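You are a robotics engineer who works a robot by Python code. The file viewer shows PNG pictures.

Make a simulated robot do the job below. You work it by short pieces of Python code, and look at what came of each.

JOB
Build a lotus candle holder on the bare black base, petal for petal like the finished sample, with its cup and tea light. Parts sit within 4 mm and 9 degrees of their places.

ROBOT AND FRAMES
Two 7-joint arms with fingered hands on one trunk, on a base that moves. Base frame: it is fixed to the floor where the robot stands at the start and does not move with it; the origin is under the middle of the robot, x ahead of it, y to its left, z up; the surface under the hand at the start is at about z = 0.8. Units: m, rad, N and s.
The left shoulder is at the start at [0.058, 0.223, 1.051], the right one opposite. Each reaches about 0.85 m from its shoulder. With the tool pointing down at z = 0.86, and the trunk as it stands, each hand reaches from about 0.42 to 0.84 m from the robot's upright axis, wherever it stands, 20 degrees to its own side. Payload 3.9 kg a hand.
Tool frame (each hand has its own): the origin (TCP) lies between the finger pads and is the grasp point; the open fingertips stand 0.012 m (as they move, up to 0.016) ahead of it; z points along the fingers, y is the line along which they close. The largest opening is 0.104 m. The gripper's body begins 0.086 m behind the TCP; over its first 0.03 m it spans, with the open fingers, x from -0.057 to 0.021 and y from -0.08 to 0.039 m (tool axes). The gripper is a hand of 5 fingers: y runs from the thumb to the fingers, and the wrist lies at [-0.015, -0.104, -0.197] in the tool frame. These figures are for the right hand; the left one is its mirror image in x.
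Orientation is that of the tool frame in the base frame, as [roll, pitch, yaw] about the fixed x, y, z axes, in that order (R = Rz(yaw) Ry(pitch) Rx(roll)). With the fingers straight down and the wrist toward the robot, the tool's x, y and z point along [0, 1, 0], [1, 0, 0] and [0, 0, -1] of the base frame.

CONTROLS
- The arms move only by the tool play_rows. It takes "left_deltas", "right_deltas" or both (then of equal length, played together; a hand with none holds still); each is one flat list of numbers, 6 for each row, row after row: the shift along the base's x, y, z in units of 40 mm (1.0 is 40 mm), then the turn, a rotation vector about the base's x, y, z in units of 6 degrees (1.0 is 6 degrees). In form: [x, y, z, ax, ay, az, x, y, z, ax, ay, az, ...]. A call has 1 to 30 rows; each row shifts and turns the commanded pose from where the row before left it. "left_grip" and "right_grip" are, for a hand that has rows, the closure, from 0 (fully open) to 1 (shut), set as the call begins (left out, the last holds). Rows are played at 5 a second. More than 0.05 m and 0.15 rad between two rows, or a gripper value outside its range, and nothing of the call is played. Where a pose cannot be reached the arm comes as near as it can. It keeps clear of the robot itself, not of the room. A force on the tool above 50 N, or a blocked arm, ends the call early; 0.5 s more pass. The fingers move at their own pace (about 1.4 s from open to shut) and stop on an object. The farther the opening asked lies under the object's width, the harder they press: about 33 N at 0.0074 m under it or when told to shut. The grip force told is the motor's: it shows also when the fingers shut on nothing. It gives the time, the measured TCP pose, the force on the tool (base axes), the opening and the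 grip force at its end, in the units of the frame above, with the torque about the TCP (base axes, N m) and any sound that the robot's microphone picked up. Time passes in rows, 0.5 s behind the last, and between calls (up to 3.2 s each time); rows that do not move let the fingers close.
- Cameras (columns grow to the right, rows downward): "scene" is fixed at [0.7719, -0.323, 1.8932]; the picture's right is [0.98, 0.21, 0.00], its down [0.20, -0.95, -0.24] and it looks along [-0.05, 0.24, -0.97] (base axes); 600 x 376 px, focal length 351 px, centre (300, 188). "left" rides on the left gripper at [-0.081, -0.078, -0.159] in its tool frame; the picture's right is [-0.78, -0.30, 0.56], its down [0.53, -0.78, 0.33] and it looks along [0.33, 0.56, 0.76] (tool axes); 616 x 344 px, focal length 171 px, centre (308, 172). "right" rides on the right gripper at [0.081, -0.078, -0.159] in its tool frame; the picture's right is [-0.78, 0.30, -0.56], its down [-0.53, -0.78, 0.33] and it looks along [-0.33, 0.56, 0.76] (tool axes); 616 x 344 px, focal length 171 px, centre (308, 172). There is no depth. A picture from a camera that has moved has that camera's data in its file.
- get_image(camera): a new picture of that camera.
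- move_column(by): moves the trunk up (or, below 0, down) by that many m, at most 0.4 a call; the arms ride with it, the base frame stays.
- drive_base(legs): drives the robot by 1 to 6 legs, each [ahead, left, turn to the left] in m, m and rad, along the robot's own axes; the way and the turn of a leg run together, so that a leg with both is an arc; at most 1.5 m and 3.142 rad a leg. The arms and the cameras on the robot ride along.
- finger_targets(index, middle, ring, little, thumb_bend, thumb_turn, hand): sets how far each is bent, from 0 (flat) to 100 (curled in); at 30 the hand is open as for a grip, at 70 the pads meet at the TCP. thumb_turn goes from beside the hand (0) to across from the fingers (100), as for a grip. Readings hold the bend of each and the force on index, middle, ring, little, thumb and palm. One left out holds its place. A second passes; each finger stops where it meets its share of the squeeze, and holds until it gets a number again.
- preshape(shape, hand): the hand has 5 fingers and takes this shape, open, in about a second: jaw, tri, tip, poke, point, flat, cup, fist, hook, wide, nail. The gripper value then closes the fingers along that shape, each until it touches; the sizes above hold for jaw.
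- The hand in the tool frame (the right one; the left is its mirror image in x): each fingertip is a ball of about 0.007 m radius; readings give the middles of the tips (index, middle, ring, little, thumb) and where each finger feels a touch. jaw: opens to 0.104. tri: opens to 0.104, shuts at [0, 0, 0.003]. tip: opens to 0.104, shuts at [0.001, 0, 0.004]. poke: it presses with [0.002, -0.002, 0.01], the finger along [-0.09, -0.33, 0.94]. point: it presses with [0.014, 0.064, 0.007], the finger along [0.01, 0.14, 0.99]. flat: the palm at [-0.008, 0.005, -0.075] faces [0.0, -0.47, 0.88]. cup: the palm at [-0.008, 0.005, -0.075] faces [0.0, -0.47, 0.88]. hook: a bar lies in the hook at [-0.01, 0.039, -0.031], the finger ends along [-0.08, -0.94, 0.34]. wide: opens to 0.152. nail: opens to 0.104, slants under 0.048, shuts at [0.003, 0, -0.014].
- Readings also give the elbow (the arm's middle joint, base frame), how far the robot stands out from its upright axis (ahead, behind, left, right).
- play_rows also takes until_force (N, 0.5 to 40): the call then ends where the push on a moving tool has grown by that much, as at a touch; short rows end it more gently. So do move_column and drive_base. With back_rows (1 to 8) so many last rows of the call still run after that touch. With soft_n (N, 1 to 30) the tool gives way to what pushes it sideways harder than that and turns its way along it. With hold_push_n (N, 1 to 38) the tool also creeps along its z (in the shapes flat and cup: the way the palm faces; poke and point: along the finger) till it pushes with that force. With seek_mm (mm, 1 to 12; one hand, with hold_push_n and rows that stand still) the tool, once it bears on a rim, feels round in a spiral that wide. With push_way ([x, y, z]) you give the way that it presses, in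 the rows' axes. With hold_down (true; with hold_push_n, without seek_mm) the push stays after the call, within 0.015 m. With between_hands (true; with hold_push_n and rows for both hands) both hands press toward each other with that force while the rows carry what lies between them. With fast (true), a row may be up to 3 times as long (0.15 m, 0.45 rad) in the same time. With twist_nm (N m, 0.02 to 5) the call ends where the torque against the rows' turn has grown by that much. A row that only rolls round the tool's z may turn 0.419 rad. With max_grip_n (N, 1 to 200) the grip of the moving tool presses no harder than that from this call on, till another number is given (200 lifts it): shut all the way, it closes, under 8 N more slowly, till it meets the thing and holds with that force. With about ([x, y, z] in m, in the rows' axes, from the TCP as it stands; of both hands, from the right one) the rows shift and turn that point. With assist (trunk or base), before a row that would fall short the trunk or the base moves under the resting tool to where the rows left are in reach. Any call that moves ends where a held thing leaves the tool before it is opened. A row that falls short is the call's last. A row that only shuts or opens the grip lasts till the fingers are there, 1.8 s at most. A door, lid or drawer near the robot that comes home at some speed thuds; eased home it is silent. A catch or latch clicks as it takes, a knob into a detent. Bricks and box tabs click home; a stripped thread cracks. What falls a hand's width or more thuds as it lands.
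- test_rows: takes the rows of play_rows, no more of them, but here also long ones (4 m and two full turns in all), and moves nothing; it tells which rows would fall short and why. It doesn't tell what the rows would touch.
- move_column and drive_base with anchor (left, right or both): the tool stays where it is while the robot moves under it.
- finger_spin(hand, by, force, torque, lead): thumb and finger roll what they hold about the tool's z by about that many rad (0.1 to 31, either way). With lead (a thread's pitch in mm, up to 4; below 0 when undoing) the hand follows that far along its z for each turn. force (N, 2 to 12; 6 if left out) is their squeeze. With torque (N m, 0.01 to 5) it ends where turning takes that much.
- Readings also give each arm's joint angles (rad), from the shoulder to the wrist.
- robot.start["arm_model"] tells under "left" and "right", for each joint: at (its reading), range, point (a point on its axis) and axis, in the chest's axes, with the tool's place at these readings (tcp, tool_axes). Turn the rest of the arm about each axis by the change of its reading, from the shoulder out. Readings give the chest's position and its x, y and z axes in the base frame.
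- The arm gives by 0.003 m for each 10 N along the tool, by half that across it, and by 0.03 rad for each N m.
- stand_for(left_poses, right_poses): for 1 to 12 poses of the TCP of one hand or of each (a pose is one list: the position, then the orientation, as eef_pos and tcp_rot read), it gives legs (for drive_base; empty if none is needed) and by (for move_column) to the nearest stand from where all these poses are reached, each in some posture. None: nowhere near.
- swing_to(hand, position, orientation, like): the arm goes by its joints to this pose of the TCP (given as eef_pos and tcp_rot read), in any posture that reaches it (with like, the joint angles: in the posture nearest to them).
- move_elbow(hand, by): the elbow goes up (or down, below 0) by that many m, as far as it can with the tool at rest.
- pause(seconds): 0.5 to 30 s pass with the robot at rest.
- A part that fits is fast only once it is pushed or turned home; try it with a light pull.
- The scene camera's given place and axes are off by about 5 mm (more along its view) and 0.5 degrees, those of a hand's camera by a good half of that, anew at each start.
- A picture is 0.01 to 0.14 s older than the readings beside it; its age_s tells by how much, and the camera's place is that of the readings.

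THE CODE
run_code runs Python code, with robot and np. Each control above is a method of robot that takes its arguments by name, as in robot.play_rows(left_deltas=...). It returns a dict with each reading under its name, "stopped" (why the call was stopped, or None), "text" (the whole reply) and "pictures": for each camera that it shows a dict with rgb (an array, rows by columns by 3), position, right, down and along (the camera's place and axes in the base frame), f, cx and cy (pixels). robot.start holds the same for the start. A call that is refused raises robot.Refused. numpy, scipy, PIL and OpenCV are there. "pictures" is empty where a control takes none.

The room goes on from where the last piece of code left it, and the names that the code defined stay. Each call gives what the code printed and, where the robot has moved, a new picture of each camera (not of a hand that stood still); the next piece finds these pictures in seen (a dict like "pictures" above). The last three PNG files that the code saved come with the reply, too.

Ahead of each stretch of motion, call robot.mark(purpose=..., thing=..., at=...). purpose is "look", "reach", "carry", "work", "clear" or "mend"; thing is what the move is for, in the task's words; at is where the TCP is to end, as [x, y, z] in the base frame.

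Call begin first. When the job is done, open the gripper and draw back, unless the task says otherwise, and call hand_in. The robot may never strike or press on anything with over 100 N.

Request:
begin()

```text
The code runs in /workdir/runs/start0.
time_s: 0.0
left_eef_pos: [0.5801, 0.1724, 1.0495]
left_tcp_rot: [-3.14, 0.001, 1.572]
left_force: [0.8, 0.1, -0.2]
left_moment: [0.0, 0.02, -0.03]
left_width: 0.1038
left_grasp_force: 0.1
left_shape: jaw
left_bend: [30.0, 30.0, 30.0, 30.0, 30.0, 97.0]
left_finger forces: [0.0, 0.1, 0.1, 0.0, 0.0, 0.1]
left_fingertips: [[-0.0062, 0.0578, 0.0027], [0.0111, 0.0588, 0.0039], [0.0281, 0.0598, 0.0001], [0.0426, 0.0574, -0.0191], [-0.0002, -0.0593, 0.0025]]
left_joint angles: [1.82, 0.621, -1.042, 1.634, 1.124, -1.756, 0.848]
left_elbow: [0.3318, 0.3999, 1.082]
right_eef_pos: [0.4367, -0.2347, 1.0391]
right_tcp_rot: [-3.139, 0.0, 1.571]
right_force: [-0.2, 0.0, 0.0]
right_moment: [-0.01, 0.0, -0.03]
right_width: 0.1033
right_grasp_force: 0.1
right_shape: jaw
right_bend: [30.0, 30.0, 30.0, 30.0, 30.0, 97.0]
right_finger forces: [0.0, 0.0, 0.0, 0.0, 0.0, 0.1]
right_fingertips: [[0.0055, 0.0584, 0.0027], [-0.0113, 0.0591, 0.0036], [-0.0282, 0.059, -0.0001], [-0.0434, 0.0563, -0.0186], [0.0004, -0.0588, 0.002]]
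right_joint angles: [1.618, 0.897, -0.681, 2.164, -1.834, 2.007, -2.142]
right_elbow: [0.271, -0.4738, 1.0396]
trunk travel left (down, up): [-0.175, 0.216]
robot x, y, heading: [-0.0007, -0.0002, 0.004]
stands out: [0.655, 0.423, 0.478, 0.55]
chest position: [0.021, -0.0008, 1.0566]
chest axes: [[0.9857, 0.0001, -0.1686], [0.0, 1.0, 0.0004], [0.1686, -0.0004, 0.9857]]
at 0 s; pictures: scene, right, left
```

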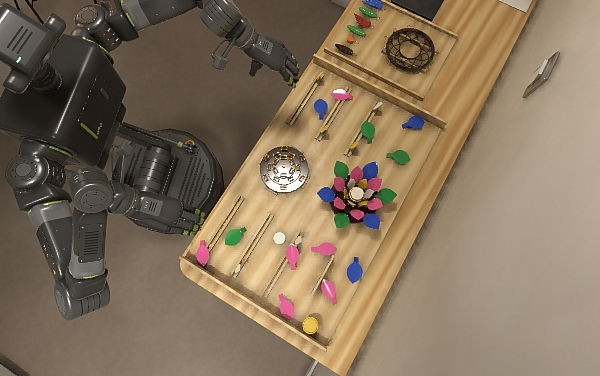

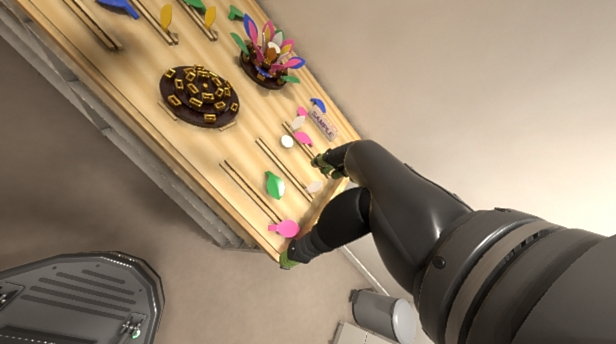

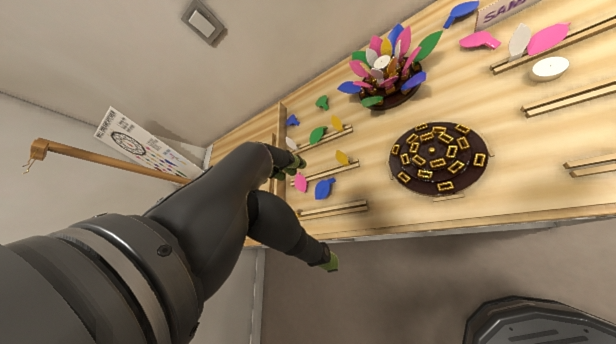

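```python
import numpy as np, cv2
from PIL import Image
print(robot.start.keys())
P=robot.start['pictures']
for k,v in P.items():
    print(k, {a:(b if a!='rgb' else b.shape) for a,b in v.items()})
def crop(pic,box,s,name):
    im=Image.fromarray(pic['rgb'] if isinstance(pic,dict) else pic)
    im=im.crop(box); im=im.resize((int(im.width*s),int(im.height*s)),Image.BICUBIC); im.save(name)
crop(P['scene'],(170,40,470,376),4,'a.png')
crop(P['right'],(80,0,380,260),4,'b.png')
crop(P['left'],(270,0,616,230),4,'c.png')
print(robot.start['arm_model'])
```

```text
dict_keys(['stopped', 'text', 'time_s', 'left_eef_pos', 'left_tcp_rot', 'left_force', 'left_moment', 'left_width', 'left_grasp_force', 'left_shape', 'left_bend', 'left_finger forces', 'left_fingertips', 'left_joint angles', 'left_elbow', 'right_eef_pos', 'right_tcp_rot', 'right_force', 'right_moment', 'right_width', 'right_grasp_force', 'right_shape', 'right_bend', 'right_finger forces', 'right_fingertips', 'right_joint angles', 'right_elbow', 'trunk travel left (down, up)', 'robot x, y, heading', 'stands out', 'chest position', 'chest axes', 'pictures', 'arm_model'])
scene {'position': array([ 0.7719, -0.323 ,  1.8932]), 'right': array([0.9781, 0.2081, 0.    ]), 'down': array([ 0.2019, -0.9491, -0.2417]), 'along': array([-0.0503,  0.2364, -0.9703]), 'f': 350.6, 'cx': 300.0, 'cy': 188.0, 'age_s': 0.044, 'rgb': (376, 600, 3)}
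right {'position': array([ 0.3592, -0.1554,  1.1999]), 'right': array([ 0.2954, -0.776 ,  0.5573]), 'down': array([-0.7773, -0.5344, -0.3321]), 'along': array([ 0.5555, -0.335 , -0.761 ]), 'f': 170.6, 'cx': 308.0, 'cy': 172.0, 'age_s': 0.035, 'rgb': (344, 616, 3)}
left {'position': array([0.5028, 0.0909, 1.2097]), 'right': array([-0.2971, -0.7755, -0.557 ]), 'down': array([-0.7771,  0.5353, -0.331 ]), 'along': array([ 0.5549,  0.3345, -0.7617]), 'f': 170.6, 'cx': 308.0, 'cy': 172.0, 'age_s': 0.016, 'rgb': (344, 616, 3)}
{'left': {'at': [1.82055, 0.62099, -1.04196, 1.6331, 1.12469, -1.7565, 0.8484], 'range': [[-1.15192, 2.96706], [-0.40143, 2.56563], [-2.56563, 2.56563], [0.03491, 2.51327], [-2.86234, 2.86234], [-2.00713, 2.00713], [-3.00197, 3.00197]], 'point': [[0.0377, 0.154, 0.0003], [0.0377, 0.2235, 0.0003], [0.1151, 0.2806, 0.0202], [0.3029, 0.4, 0.0789], [0.3492, 0.3395, 0.1418], [0.4131, 0.188, 0.2652], [0.4532, 0.1879, 0.2275]], 'axis': [[-0.0001, -1.0, 0.0004], [-0.2493, 0.0004, 0.9684], [-0.7876, -0.5819, -0.2025], [0.4995, -0.4106, -0.7628], [-0.311, 0.7369, -0.6003], [-0.514, -0.6617, -0.5459], [-0.7283, 0.0004, 0.6852]], 'slides': [False, False, False, False, False, False, False], 'tcp': [0.5495, 0.1729, 0.0885], 'tool_axes': [[-0.0001, 1.0, -0.0007], [0.9856, 0.0003, 0.1693], [0.1693, -0.0007, -0.9856]]}, 'right': {'at': [1.61809, 0.89762, -0.68155, 2.16508, -1.83486, 2.00713, -2.141], 'range': [[-1.15192, 2.96706], [-0.40143, 2.56563], [-2.56563, 2.56563], [0.03491, 2.51327], [-2.86234, 2.86234], [-2.00713, 2.00713], [-3.00197, 3.00197]], 'point': [[0.0377, -0.1531, 0.0004], [0.0377, -0.2226, 0.0004], [0.0988, -0.2995, 0.0035], [0.2507, -0.4709, 0.0266], [0.2687, -0.4056, 0.0985], [0.2743, -0.2486, 0.2312], [0.3144, -0.2487, 0.1936]], 'axis': [[-0.0001, -1.0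, 0.0004], [0.0494, -0.0004, -0.9988], [0.6226, -0.7819, 0.0311], [-0.6376, -0.4839, 0.5994], [0.0272, 0.7634, 0.6453], [-0.5767, 0.5393, -0.6137], [0.7285, -0.0004, -0.685]], 'slides': [False, False, False, False, False, False, False], 'tcp': [0.4107, -0.2337, 0.0546], 'tool_axes': [[-0.0001, 1.0, -0.0007], [0.9855, 0.0002, 0.1696], [0.1696, -0.0007, -0.9855]]}}
at 0 s; pictures: a.png, b.png, c.png
```

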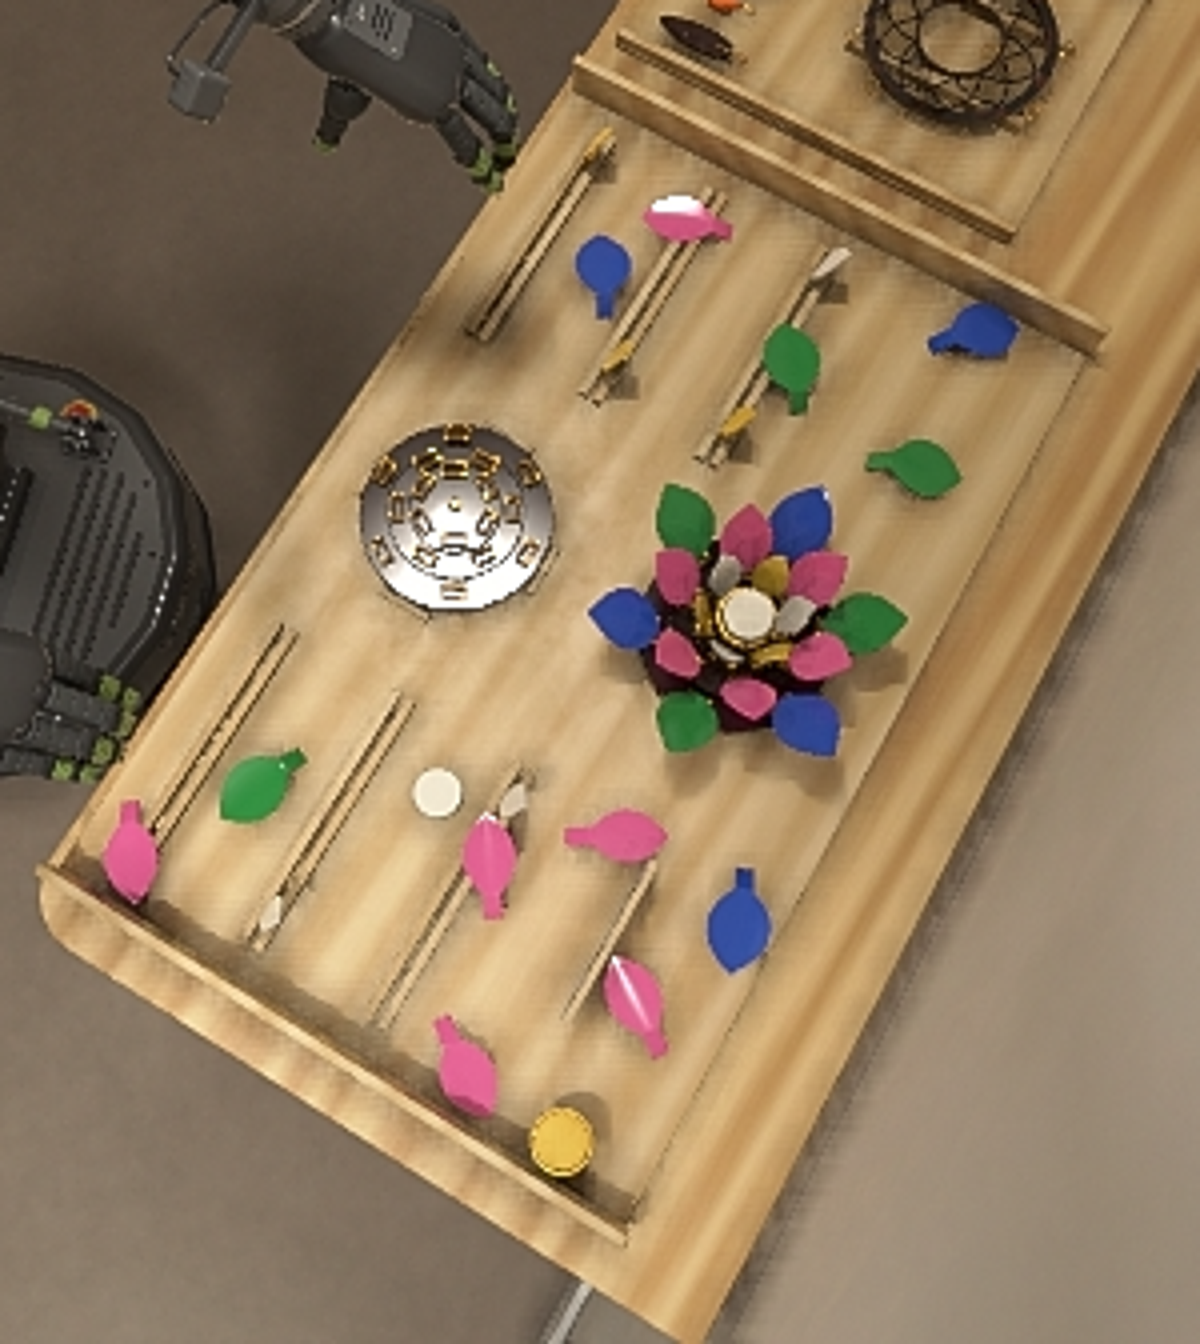

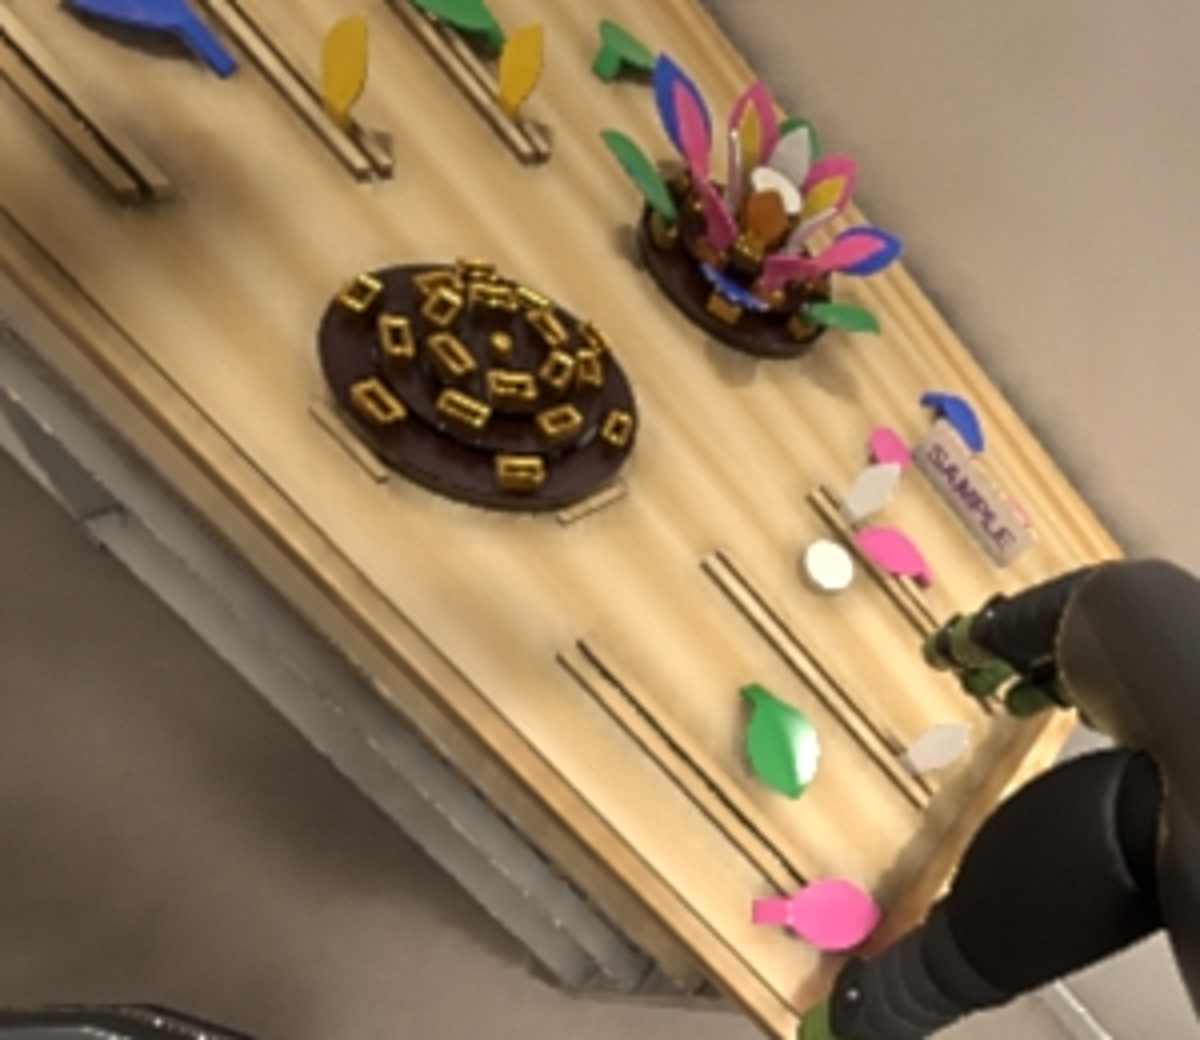

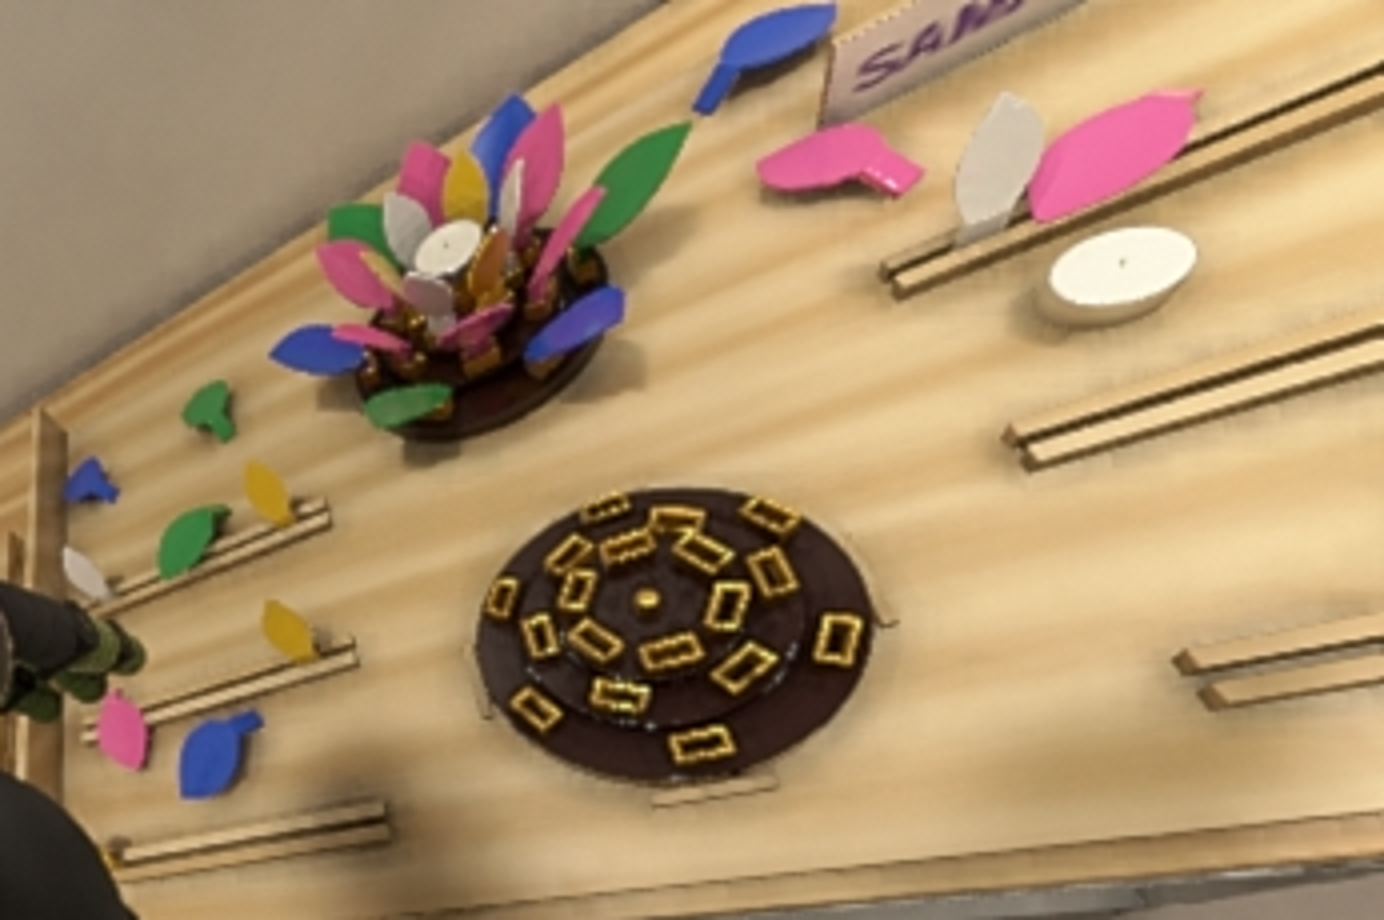

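```python
def ray(p,u,v):
    d=np.array(p['along'])+np.array(p['right'])*(u-p['cx'])/p['f']+np.array(p['down'])*(v-p['cy'])/p['f']
    return np.array(p['position'],float), d/np.linalg.norm(d)
def onz(p,u,v,z):
    o,d=ray(p,u,v); return o+d*(z-o[2])/d[2]
def proj(p,X):
    X=np.asarray(X,float)-np.array(p['position']); z=X@np.array(p['along'])
    return np.stack([p['cx']+p['f']*(X@np.array(p['right']))/z, p['cy']+p['f']*(X@np.array(p['down']))/z],-1)
def tri(obs):
    A=np.zeros((3,3));b=np.zeros(3)
    for p,u,v in obs:
        o,d=ray(p,u,v); M=np.eye(3)-np.outer(d,d); A+=M; b+=M@o
    X=np.linalg.solve(A,b)
    return X,[np.round(proj(p,X)-[u,v],1) for p,u,v in obs]
np.set_printoptions(precision=4,suppress=True,linewidth=160)
S,R0,L0=P['scene'],P['right'],P['left']
def c(box,s,u,v): return (box[0]+u/s, box[1]+v/s)
bs,br,bl=(170,40),(80,0),(270,0)
pts={'peg':((455,505),(501,343),(647,600)),
'tea':((437,792),(829,565),(1123,264)),
'stea':((747,613),(773,190),(446,246)),
'rack1':((290,630),(570,650),(1195,675)),
'rack2':((405,697),(712,560),(1020,447)),
'rack3':((525,772),(818,492),(890,277)),
'rack4':((478,333),(150,188),(385,815)),
'rack5':((592,398),(372,168),(352,652)),
'rack6':((708,460),(535,153),(328,510)),
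}
for k,(a,b,d) in pts.items():
    print(k,tri([(S,*c(bs,4,*a)),(R0,*c(br,4,*b)),(L0,*c(bl,4,*d))]))
def ortho(p,z,x0,x1,y0,y1,res):
    xs=np.arange(x1,x0,-res); ys=np.arange(y1,y0,-res)
    Y,X=np.meshgrid(ys,xs)
    uv=proj(p,np.stack([X,Y,np.full_like(X,z)],-1)).astype(np.float32)-0.5
    return cv2.remap(p['rgb'],uv[...,0],uv[...,1],cv2.INTER_CUBIC)
Image.fromarray(ortho(S,0.8,0.3,1.25,-0.65,0.55,0.001)).save('a.png')
```

```text
peg (array([ 0.6505, -0.0059,  0.8443]), [array([-0.6, -1.2]), array([0.9, 2.3]), array([-1.6, -1.7])])
tea (array([ 0.6848, -0.228 ,  0.8184]), [array([-0.7, -0.2]), array([0.1, 0.6]), array([-2.8, -0.6])])
stea (array([ 0.8873, -0.0531,  0.8843]), [array([ 0.4, -1.5]), array([0.8, 1.4]), array([ 0.3, -0.3])])
rack1 (array([ 0.5367, -0.1253,  0.7996]), [array([-1.7, -0.4]), array([1.3, 0.4]), array([-6.3, -0.9])])
rack2 (array([ 0.6417, -0.16  ,  0.8031]), [array([-1., -0.]), array([0.3, 0.4]), array([-3.1, -0.4])])
rack3 (array([ 0.7487, -0.1964,  0.8057]), [array([-0.1, -0.5]), array([0.1, 0.8]), array([-0.8, -0.7])])
rack4 (array([0.6309, 0.1581, 0.8055]), [array([-0.8, -1.5]), array([1.8, 2.9]), array([-0.9, -1.9])])
rack5 (array([0.7367, 0.1249, 0.8018]), [array([-0.3, -2.1]), array([1.4, 3.3]), array([-0.4, -1.8])])
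rack6 (array([0.8415, 0.0877, 0.8067]), [array([-0.1, -1.6]), array([1. , 2.3]), array([-0.4, -0.9])])
at 0 s; pictures: a.png
```

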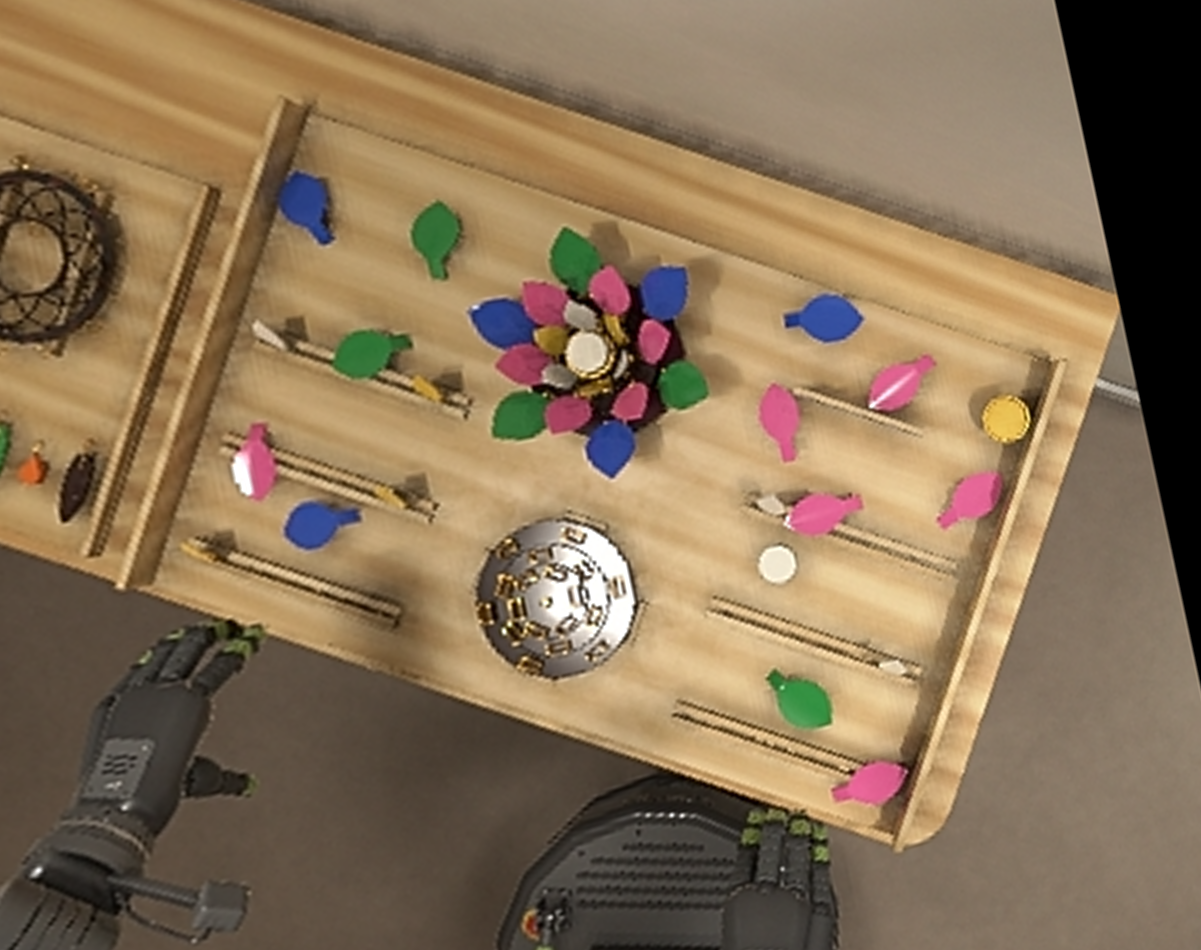

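```python
import time, os
print(os.cpu_count())
def zoom(pic,cx,cy,h,s):
    im=Image.fromarray(pic['rgb'] if isinstance(pic,dict) else pic).crop((int(cx-h),int(cy-h),int(cx+h),int(cy+h)))
    return np.array(im.resize((int(2*h*s),int(2*h*s)),Image.LANCZOS))
def grid(ims,n):
    h=max(i.shape[0] for i in ims); w=max(i.shape[1] for i in ims)
    out=np.zeros((h*((len(ims)+n-1)//n),w*n,3),np.uint8)
    for k,i in enumerate(ims): out[(k//n)*h:(k//n)*h+i.shape[0],(k%n)*w:(k%n)*w+i.shape[1]]=i
    return out
def save(a,n): Image.fromarray(a).save(n)
save(grid([zoom(S,*c_,18,9) for c_ in [(320,108),(414,122),(354,268),(367,131),(400,156),(234,236),(341,95),(203,253),(292,255),(324,248),(329,290),(287,307),(310,325),(279,238),(357,194),(284,167)]],4),'a.png')
save(grid([zoom(L0,438,158,54,7),zoom(R0,200,97,54,7),zoom(L0,388,68,54,7),zoom(R0,270,55,54,7)],2),'b.png')
print(onz(S,222,170,0.25))
```

```text
2
[0.2945 0.0867 0.25  ]
at 0 s; pictures: a.png, b.png
```

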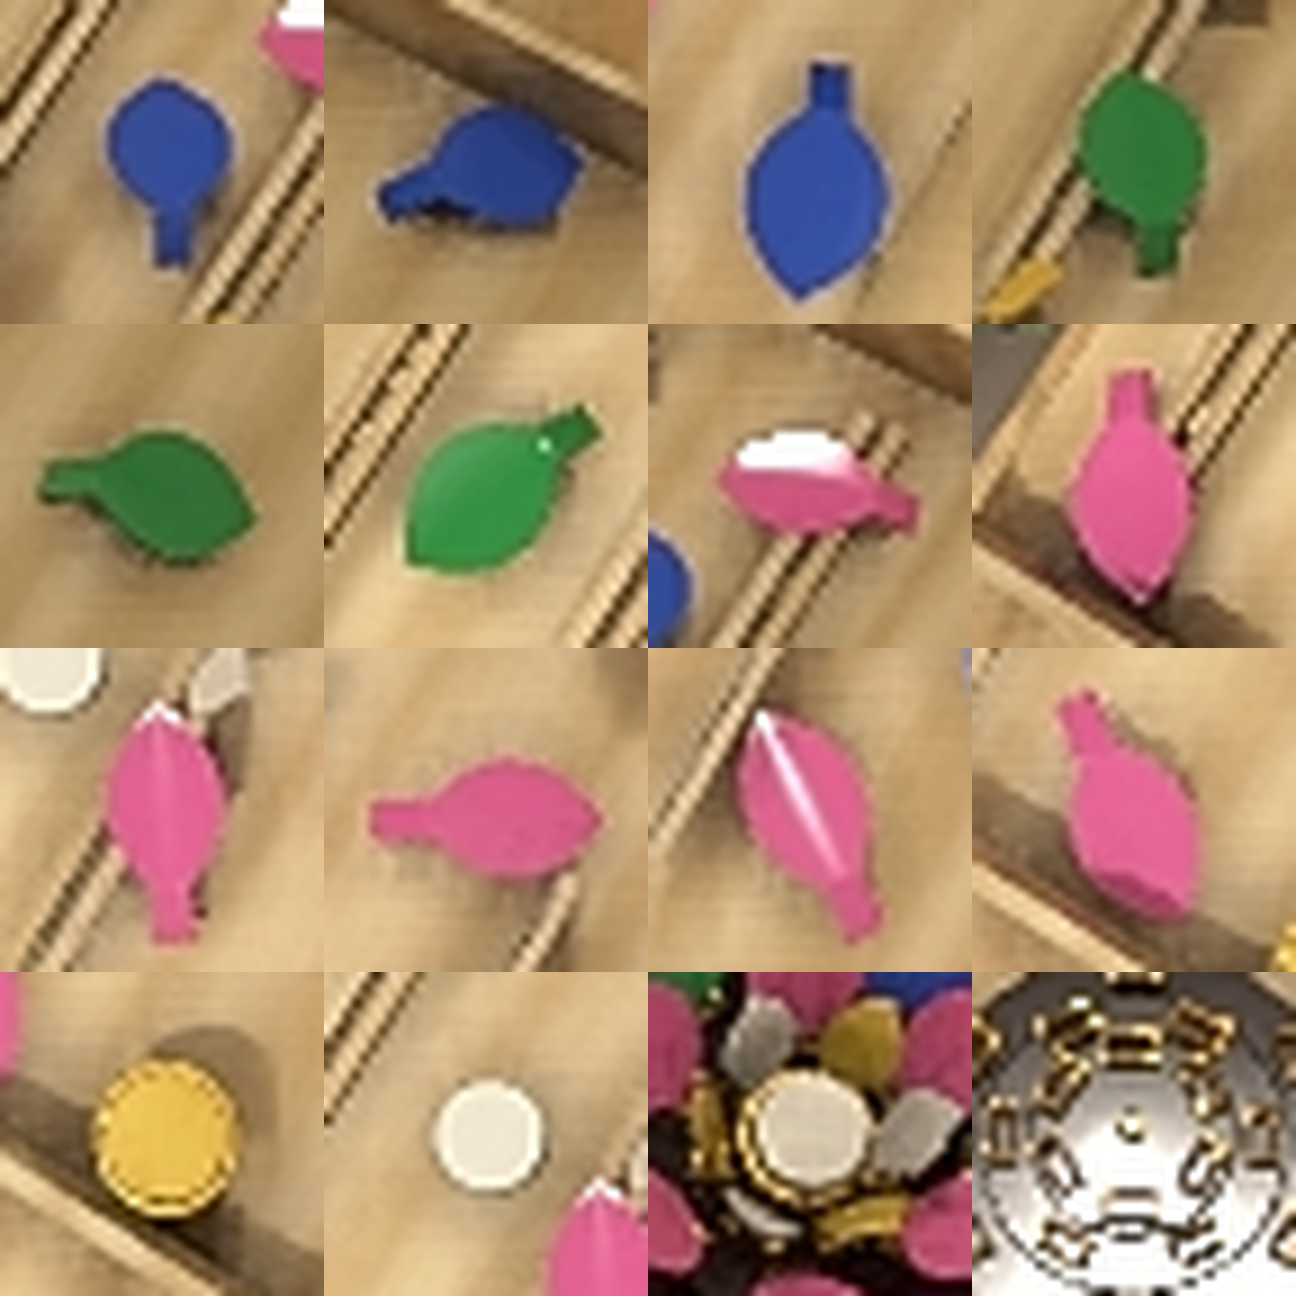

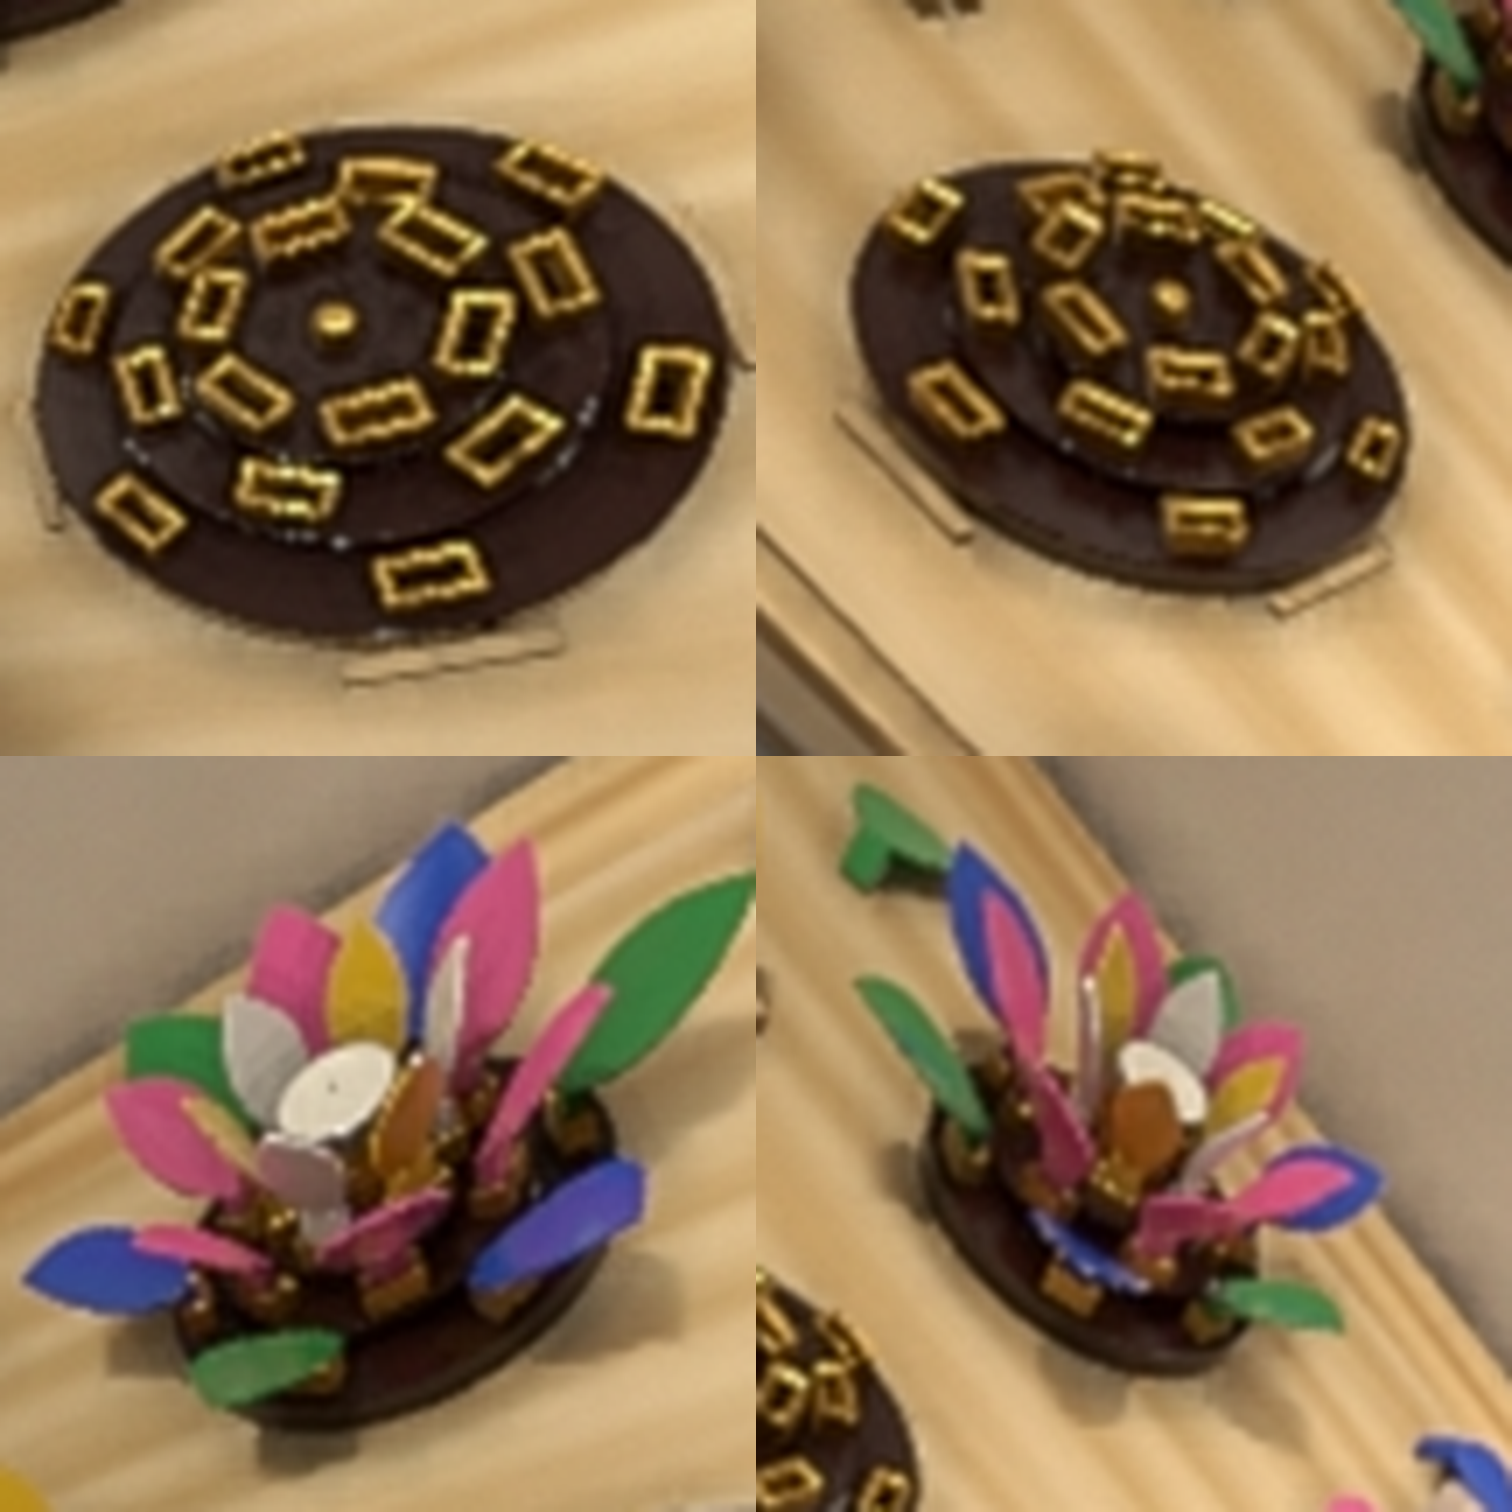

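```python
from scipy.optimize import least_squares
from scipy.spatial.transform import Rotation as Rot
import pickle
def rpy2R(r): return Rot.from_euler('xyz',r).as_matrix()
def R2rpy(R): return Rot.from_matrix(R).as_euler('xyz')
def rv(v): return Rot.from_rotvec(v).as_matrix()
def camR(p):
    R=np.stack([p['right'],p['down'],p['along']],1); u,_,vt=np.linalg.svd(R); return u@vt
def corr(p,d):
    R=camR(p); q=dict(p); q['position']=np.array(p['position'])+R@d[:3]; R2=R@rv(d[3:6])
    q['right'],q['down'],q['along']=R2.T; return q
oL=dict(o=[(262,158),(552,177),(668,392),(430,575),(141,514),(79,317)],m=[(387,180),(556,273),(505,441),(287,489),(147,385),(200,240)],i=[(301,226),(433,237),(476,332),(377,410),(243,393),(212,303)])
oR=dict(o=[(925,209),(955,399),(1206,518),(1375,447),(1128,168)],m=[(987,287),(1105,413),(1274,432),(1325,345),(1228,218),(1058,193)],i=[(1068,234),(1084,317),(1190,370),(1270,342),(1253,268),(1158,214)])
for nm,p,o,org,dx in (('L',L0,oL,(384,104),0),('R',R0,oR,(146,43),756)):
    for k,z in (('o',0.822),('m',0.833),('i',0.844)):
        X=np.array([onz(p,org[0]+(u-dx)/7,org[1]+v/7,z) for u,v in o[k]])
        A=np.c_[2*X[:,:2],np.ones(len(X))]; s=np.linalg.lstsq(A,(X[:,:2]**2).sum(1),rcond=None)[0]
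        print(nm,k,s[:2],np.sqrt(s[2]+s[0]**2+s[1]**2),np.round(np.degrees(np.arctan2(X[:,1]-s[1],X[:,0]-s[0])),1))
print([m for m in dir(robot) if not m.startswith('_')])
```

```text
L o [ 0.6471 -0.0067] 0.06888500439432912 [ -19.1  -79.3 -137.9  162.6  102.5   41.7]
L m [ 0.6472 -0.0075] 0.047856817914531675 [ -48.2 -108.4 -168.3  131.9   72.    10.8]
L i [ 0.6473 -0.0072] 0.029832751717264135 [ -19.   -79.1 -138.4  162.8  101.8   42.7]
R o [0.6581 0.0004] 0.0693454732883508 [ 101.4  161.3 -138.   -78.1   42.4]
R m [0.6592 0.001 ] 0.048661272458761694 [ 134.2 -167.8 -109.4  -52.6   12.7   74.1]
R i [0.6578 0.0005] 0.030088900807838805 [ 101.9  163.1 -137.8  -76.8  -18.    40.3]
['Refused', 'start']
at 0 s; pictures: none, as the robot has not moved
```

```python
LOG=[]
ST={}
def upd(r):
    for k,v in r.items():
        if k not in('pictures','text'): ST[k]=v
    if r.get('pictures'):
        for cam,p in r['pictures'].items(): keep(cam,p)
    return r
def pose(h): return np.array(ST[h+'_eef_pos'],float), rpy2R(ST[h+'_tcp_rot'])
def keep(cam,p):
    e=dict(cam=cam,p=p,t=ST['time_s'],st=dict(ST)); LOG.append(e); return e
upd(robot.start)
robot.mark(purpose='reach',thing='petal',at=[0.58,0.17,1.05])
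r=upd(robot.preshape(shape='nail',hand='left')); 
r=upd(robot.preshape(shape='tip',hand='right')); print(r['text'])
```

```text
time_s: 1.8
left_eef_pos: [0.58, 0.1728, 1.0494]
left_tcp_rot: [-3.14, 0.001, 1.572]
left_force: [-0.3, 0.1, 0.3]
left_moment: [0.0, -0.03, 0.03]
left_width: 0.104
left_grasp_force: 0.0
left_shape: nail
left_bend: [30.0, 93.0, 95.0, 96.0, 30.0, 97.0]
left_finger forces: [0.1, 0.0, 0.1, 0.1, 0.0, 0.1]
left_fingertips: [[-0.0009, 0.0581, 0.0026], [0.0089, -0.0044, -0.0467], [0.0246, -0.0071, -0.055], [0.0372, -0.0077, -0.0628], [0.0002, -0.0599, 0.002]]
left_joint angles: [1.82, 0.621, -1.042, 1.632, 1.126, -1.758, 0.848]
left_elbow: [0.3318, 0.3999, 1.082]
right_eef_pos: [0.4365, -0.2343, 1.039]
right_tcp_rot: [-3.139, 0.0, 1.571]
right_force: [0.1, -0.3, 0.7]
right_moment: [-0.02, -0.01, -0.01]
right_width: 0.1031
right_grasp_force: 0.0
right_shape: tip
right_bend: [31.0, 90.0, 92.0, 92.0, 30.0, 97.0]
right_finger forces: [0.1, 0.0, 0.1, 0.0, 0.0, 0.0]
right_fingertips: [[0.0007, 0.0575, 0.0031], [-0.0093, -0.0049, -0.0425], [-0.0246, -0.0083, -0.0502], [-0.0366, -0.0088, -0.0561], [0.0004, -0.0588, 0.002]]
right_joint angles: [1.618, 0.897, -0.682, 2.164, -1.834, 2.007, -2.14]
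right_elbow: [0.2706, -0.4693, 1.0398]
trunk travel left (down, up): [-0.175, 0.216]
robot x, y, heading: [-0.0007, -0.0002, 0.004]
stands out: [0.647, 0.423, 0.478, 0.55]
chest position: [0.021, -0.0008, 1.0566]
chest axes: [[0.9857, 0.0001, -0.1686], [0.0, 1.0, 0.0004], [0.1686, -0.0004, 0.9857]]
at 2 s; pictures: scene
```

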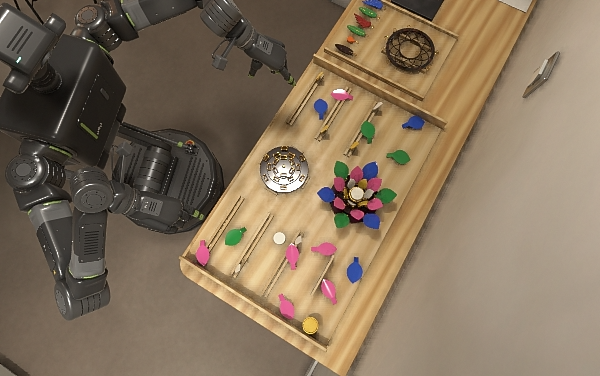

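```python
def snap(*cams):
    out=[]
    for c_ in cams:
        r=robot.get_image(camera=c_); 
        out.append(keep(c_,r['pictures'][c_])['p'])
    return out if len(out)>1 else out[0]
r=robot.get_image(camera='left'); print(r.keys(), r['text'])
l1,r1,s1=snap('left','right','scene')
def draw(p,pts,s=3,box=None,rad=None,col=(255,0,0)):
    im=p['rgb']; box=box or (0,0,im.shape[1],im.shape[0])
    a=np.array(Image.fromarray(im).crop(box).resize((int((box[2]-box[0])*s),int((box[3]-box[1])*s)),Image.LANCZOS))
    for X in pts:
        uv=(proj(p,X)-box[:2])*s; z=(np.array(X)-p['position'])@p['along']
        cv2.circle(a,tuple(int(x) for x in uv),int((rad or 0.001)*p['f']/z*s),col,1)
    return a
def tips(h):
    t,R=pose(h); return t+np.array(ST[h+'_fingertips'])@R.T
save(np.vstack([draw(l1,tips('left'),4,(130,110,400,300),0.007),draw(r1,tips('right'),4,(220,110,490,300),0.007)]),'a.png')
save(np.hstack([draw(s1,tips('left'),7,(195,0,310,105),0.007),draw(s1,tips('right'),7,(110,160,225,265),0.007)]),'b.png')
```

```text
dict_keys(['stopped', 'text', 'taken', 'pictures']) taken
at 2 s; pictures: a.png, b.png
```

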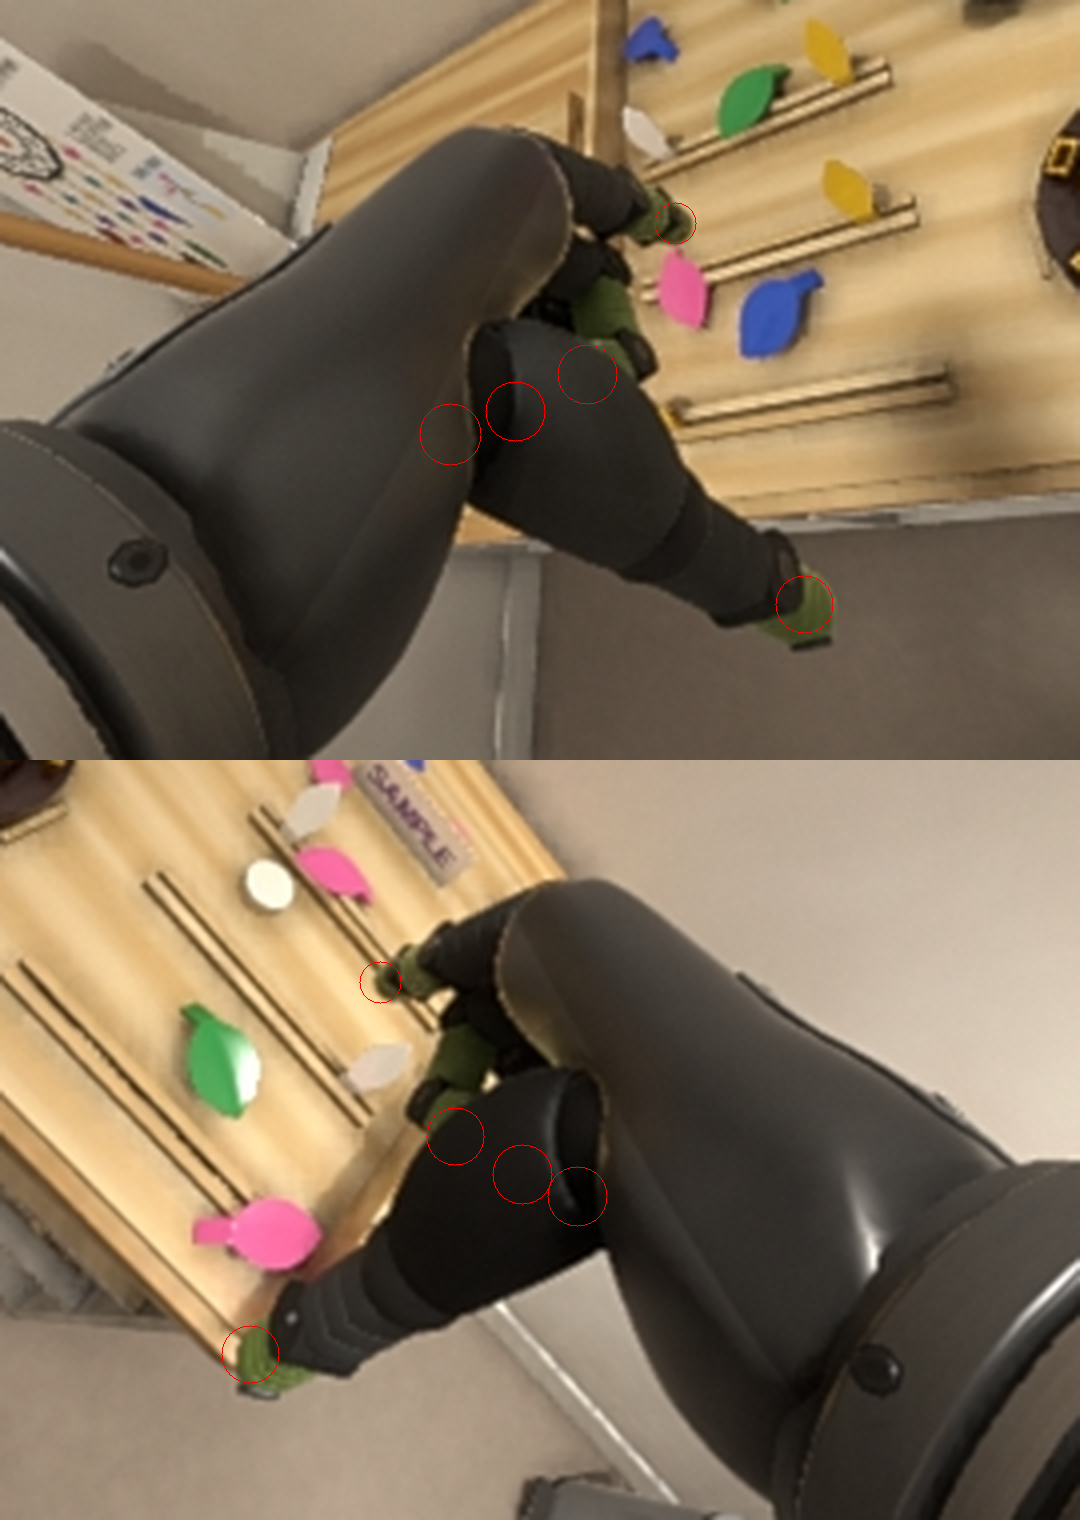

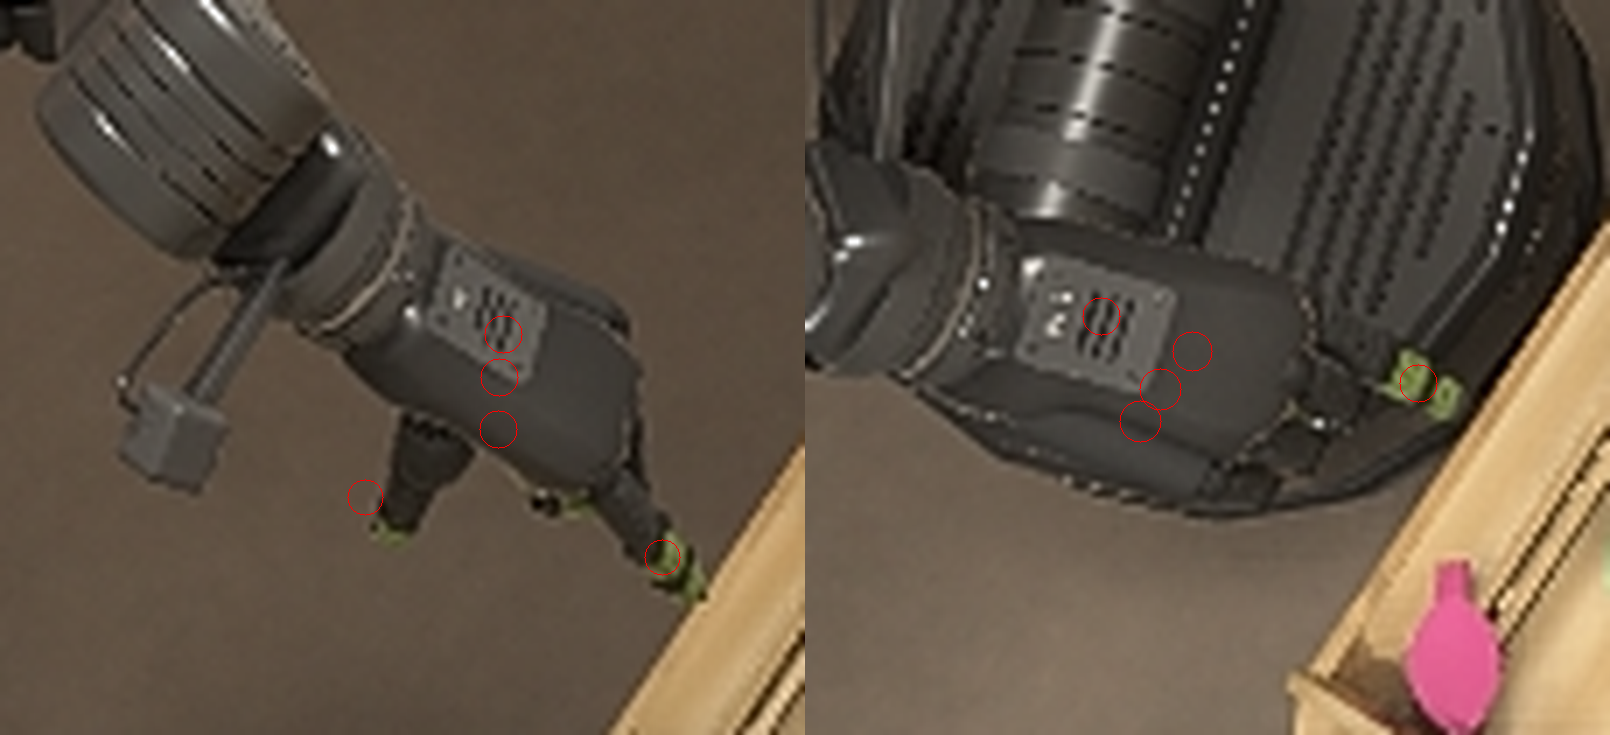

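```python
AM={h:{k:np.array(v) for k,v in robot.start['arm_model'][h].items()} for h in('left','right')}
def _rot(a,t):
    c_,s_=np.cos(t),np.sin(t); K=np.array([[0,-a[2],a[1]],[a[2],0,-a[0]],[-a[1],a[0],0]])
    return np.eye(3)+s_*K+(1-c_)*K@K
for h in AM:
    AM[h]['axis']=AM[h]['axis']/np.linalg.norm(AM[h]['axis'],axis=1)[:,None]
    u,_,vt=np.linalg.svd(AM[h]['tool_axes'].T); AM[h]['R']=u@vt
def chest(st=None):
    st=st or ST
    u,_,vt=np.linalg.svd(np.array(st['chest axes']).T); return np.array(st['chest position']),u@vt
def fk(h,q,ch=None):
    m=AM[h]; t,R=ch or chest(); P_=[];A=[]
    for i in range(7):
        p=m['point'][i]; a=m['axis'][i]
        P_.append(t+R@p); A.append(R@a)
        Ri=_rot(a,q[i]-m['at'][i]); t=t+R@(p-Ri@p); R=R@Ri
    return t+R@m['tcp'],R@m['R'],np.array(P_),np.array(A)
def logR(R): return Rot.from_matrix(R).as_rotvec()
def ik(h,pos,R,q0,ch=None,it=60,mar=0.06,center=0.0):
    lo,hi=AM[h]['range'].T; q=np.clip(np.array(q0,float),lo+mar,hi-mar)
    for k in range(it):
        t,Rc,P_,A=fk(h,q,ch); e=np.r_[pos-t,0.25*logR(R@Rc.T)]
        if np.linalg.norm(e)<2e-4 and (center==0 or k>it*0.6): break
        J=np.vstack([np.cross(A,t-P_).T,0.25*A.T]); w=np.ones(7)
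        for _ in range(3):
            Jw=J*w; Ji=w[:,None]*Jw.T@np.linalg.inv(Jw@Jw.T+1e-4*np.eye(6)); dq=Ji@e
            if center and k<it*0.6:
                x=(q-(lo+hi)/2)/((hi-lo)/2); g=-center*x**5*w; dq=dq+g-Ji@(J@g)
            bad=((q<=lo+mar+1e-6)&(dq<0))|((q>=hi-mar-1e-6)&(dq>0))
            if not (bad&(w>0)).any(): break
            w[bad]=0
        n=np.abs(dq).max(); dq*=min(1,0.35/max(n,1e-9)); q=np.clip(q+dq,lo+mar,hi-mar)
    t,Rc,P_,A=fk(h,q,ch)
    return q,np.linalg.norm(np.r_[pos-t,0.25*logR(R@Rc.T)])
for h in AM:
    t,R,P_,A=fk(h,ST[h+'_joint angles']); print(t,pose(h)[0],logR(R@pose(h)[1].T)); print((P_-t)@R, A[6]@R)
def Rdown(yaw):  # yaw=0: fingers down, wrist toward the robot
    return rv([0,0,np.radians(yaw)])@np.array([[0,1,0],[1,0,0],[0,0,-1.]])
def P6(t,R): return [float(x) for x in list(t)+list(R2rpy(R))]
for h,t in (('left',(1.05,0.245,0.81)),('left',(1.01,0.115,0.81)),('right',(0.93,-0.28,0.81)),('right',(0.83,-0.455,0.82)),('right',(0.65,0,0.87))):
    r=robot.stand_for(**{h+'_poses':[P6(t,Rdown(-18))]}); print(h,t,r['text'])
```

```text
[0.5774 0.1724 1.0507] [0.58   0.1728 1.0494] [ 0.001   0.0007 -0.0003]
[[-0.0188 -0.5192  0.0013]
 [ 0.0507 -0.5191  0.0013]
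 [ 0.1078 -0.4394 -0.0055]
 [ 0.227  -0.2444 -0.032 ]
 [ 0.1665 -0.1882 -0.0863]
 [ 0.015  -0.1045 -0.1973]
 [ 0.0149 -0.0714 -0.1533]] [ 0.     -0.6018 -0.7986]
[ 0.4351 -0.2342  1.0409] [ 0.4365 -0.2343  1.039 ] [ 0.0009 -0.0021 -0.0003]
[[ 0.0803 -0.3769 -0.0094]
 [ 0.0108 -0.3769 -0.0094]
 [-0.066  -0.3161 -0.0022]
 [-0.2373 -0.1623  0.0005]
 [-0.172  -0.1324 -0.0673]
 [-0.015  -0.1045 -0.1972]
 [-0.0151 -0.0713 -0.1533]] [0.     0.6018 0.7987]
left (1.05, 0.245, 0.81) legs: [[0.3, 0.225, 0.0], [0.0, 0.0, -0.524]]
by: 0.0
left (1.01, 0.115, 0.81) legs: [[0.225, 0.0, 0.0], [0.0, 0.0, -0.524]]
by: -0.1
right (0.93, -0.28, 0.81) legs: [[0.225, 0.0, 0.0]]
by: -0.1
right (0.83, -0.455, 0.82) legs: [[0.15, -0.075, 0.0]]
by: -0.1
right (0.65, 0, 0.87) legs: [[0.075, 0.0, 0.0]]
by: 0.0
at 2 s; pictures: scene
```

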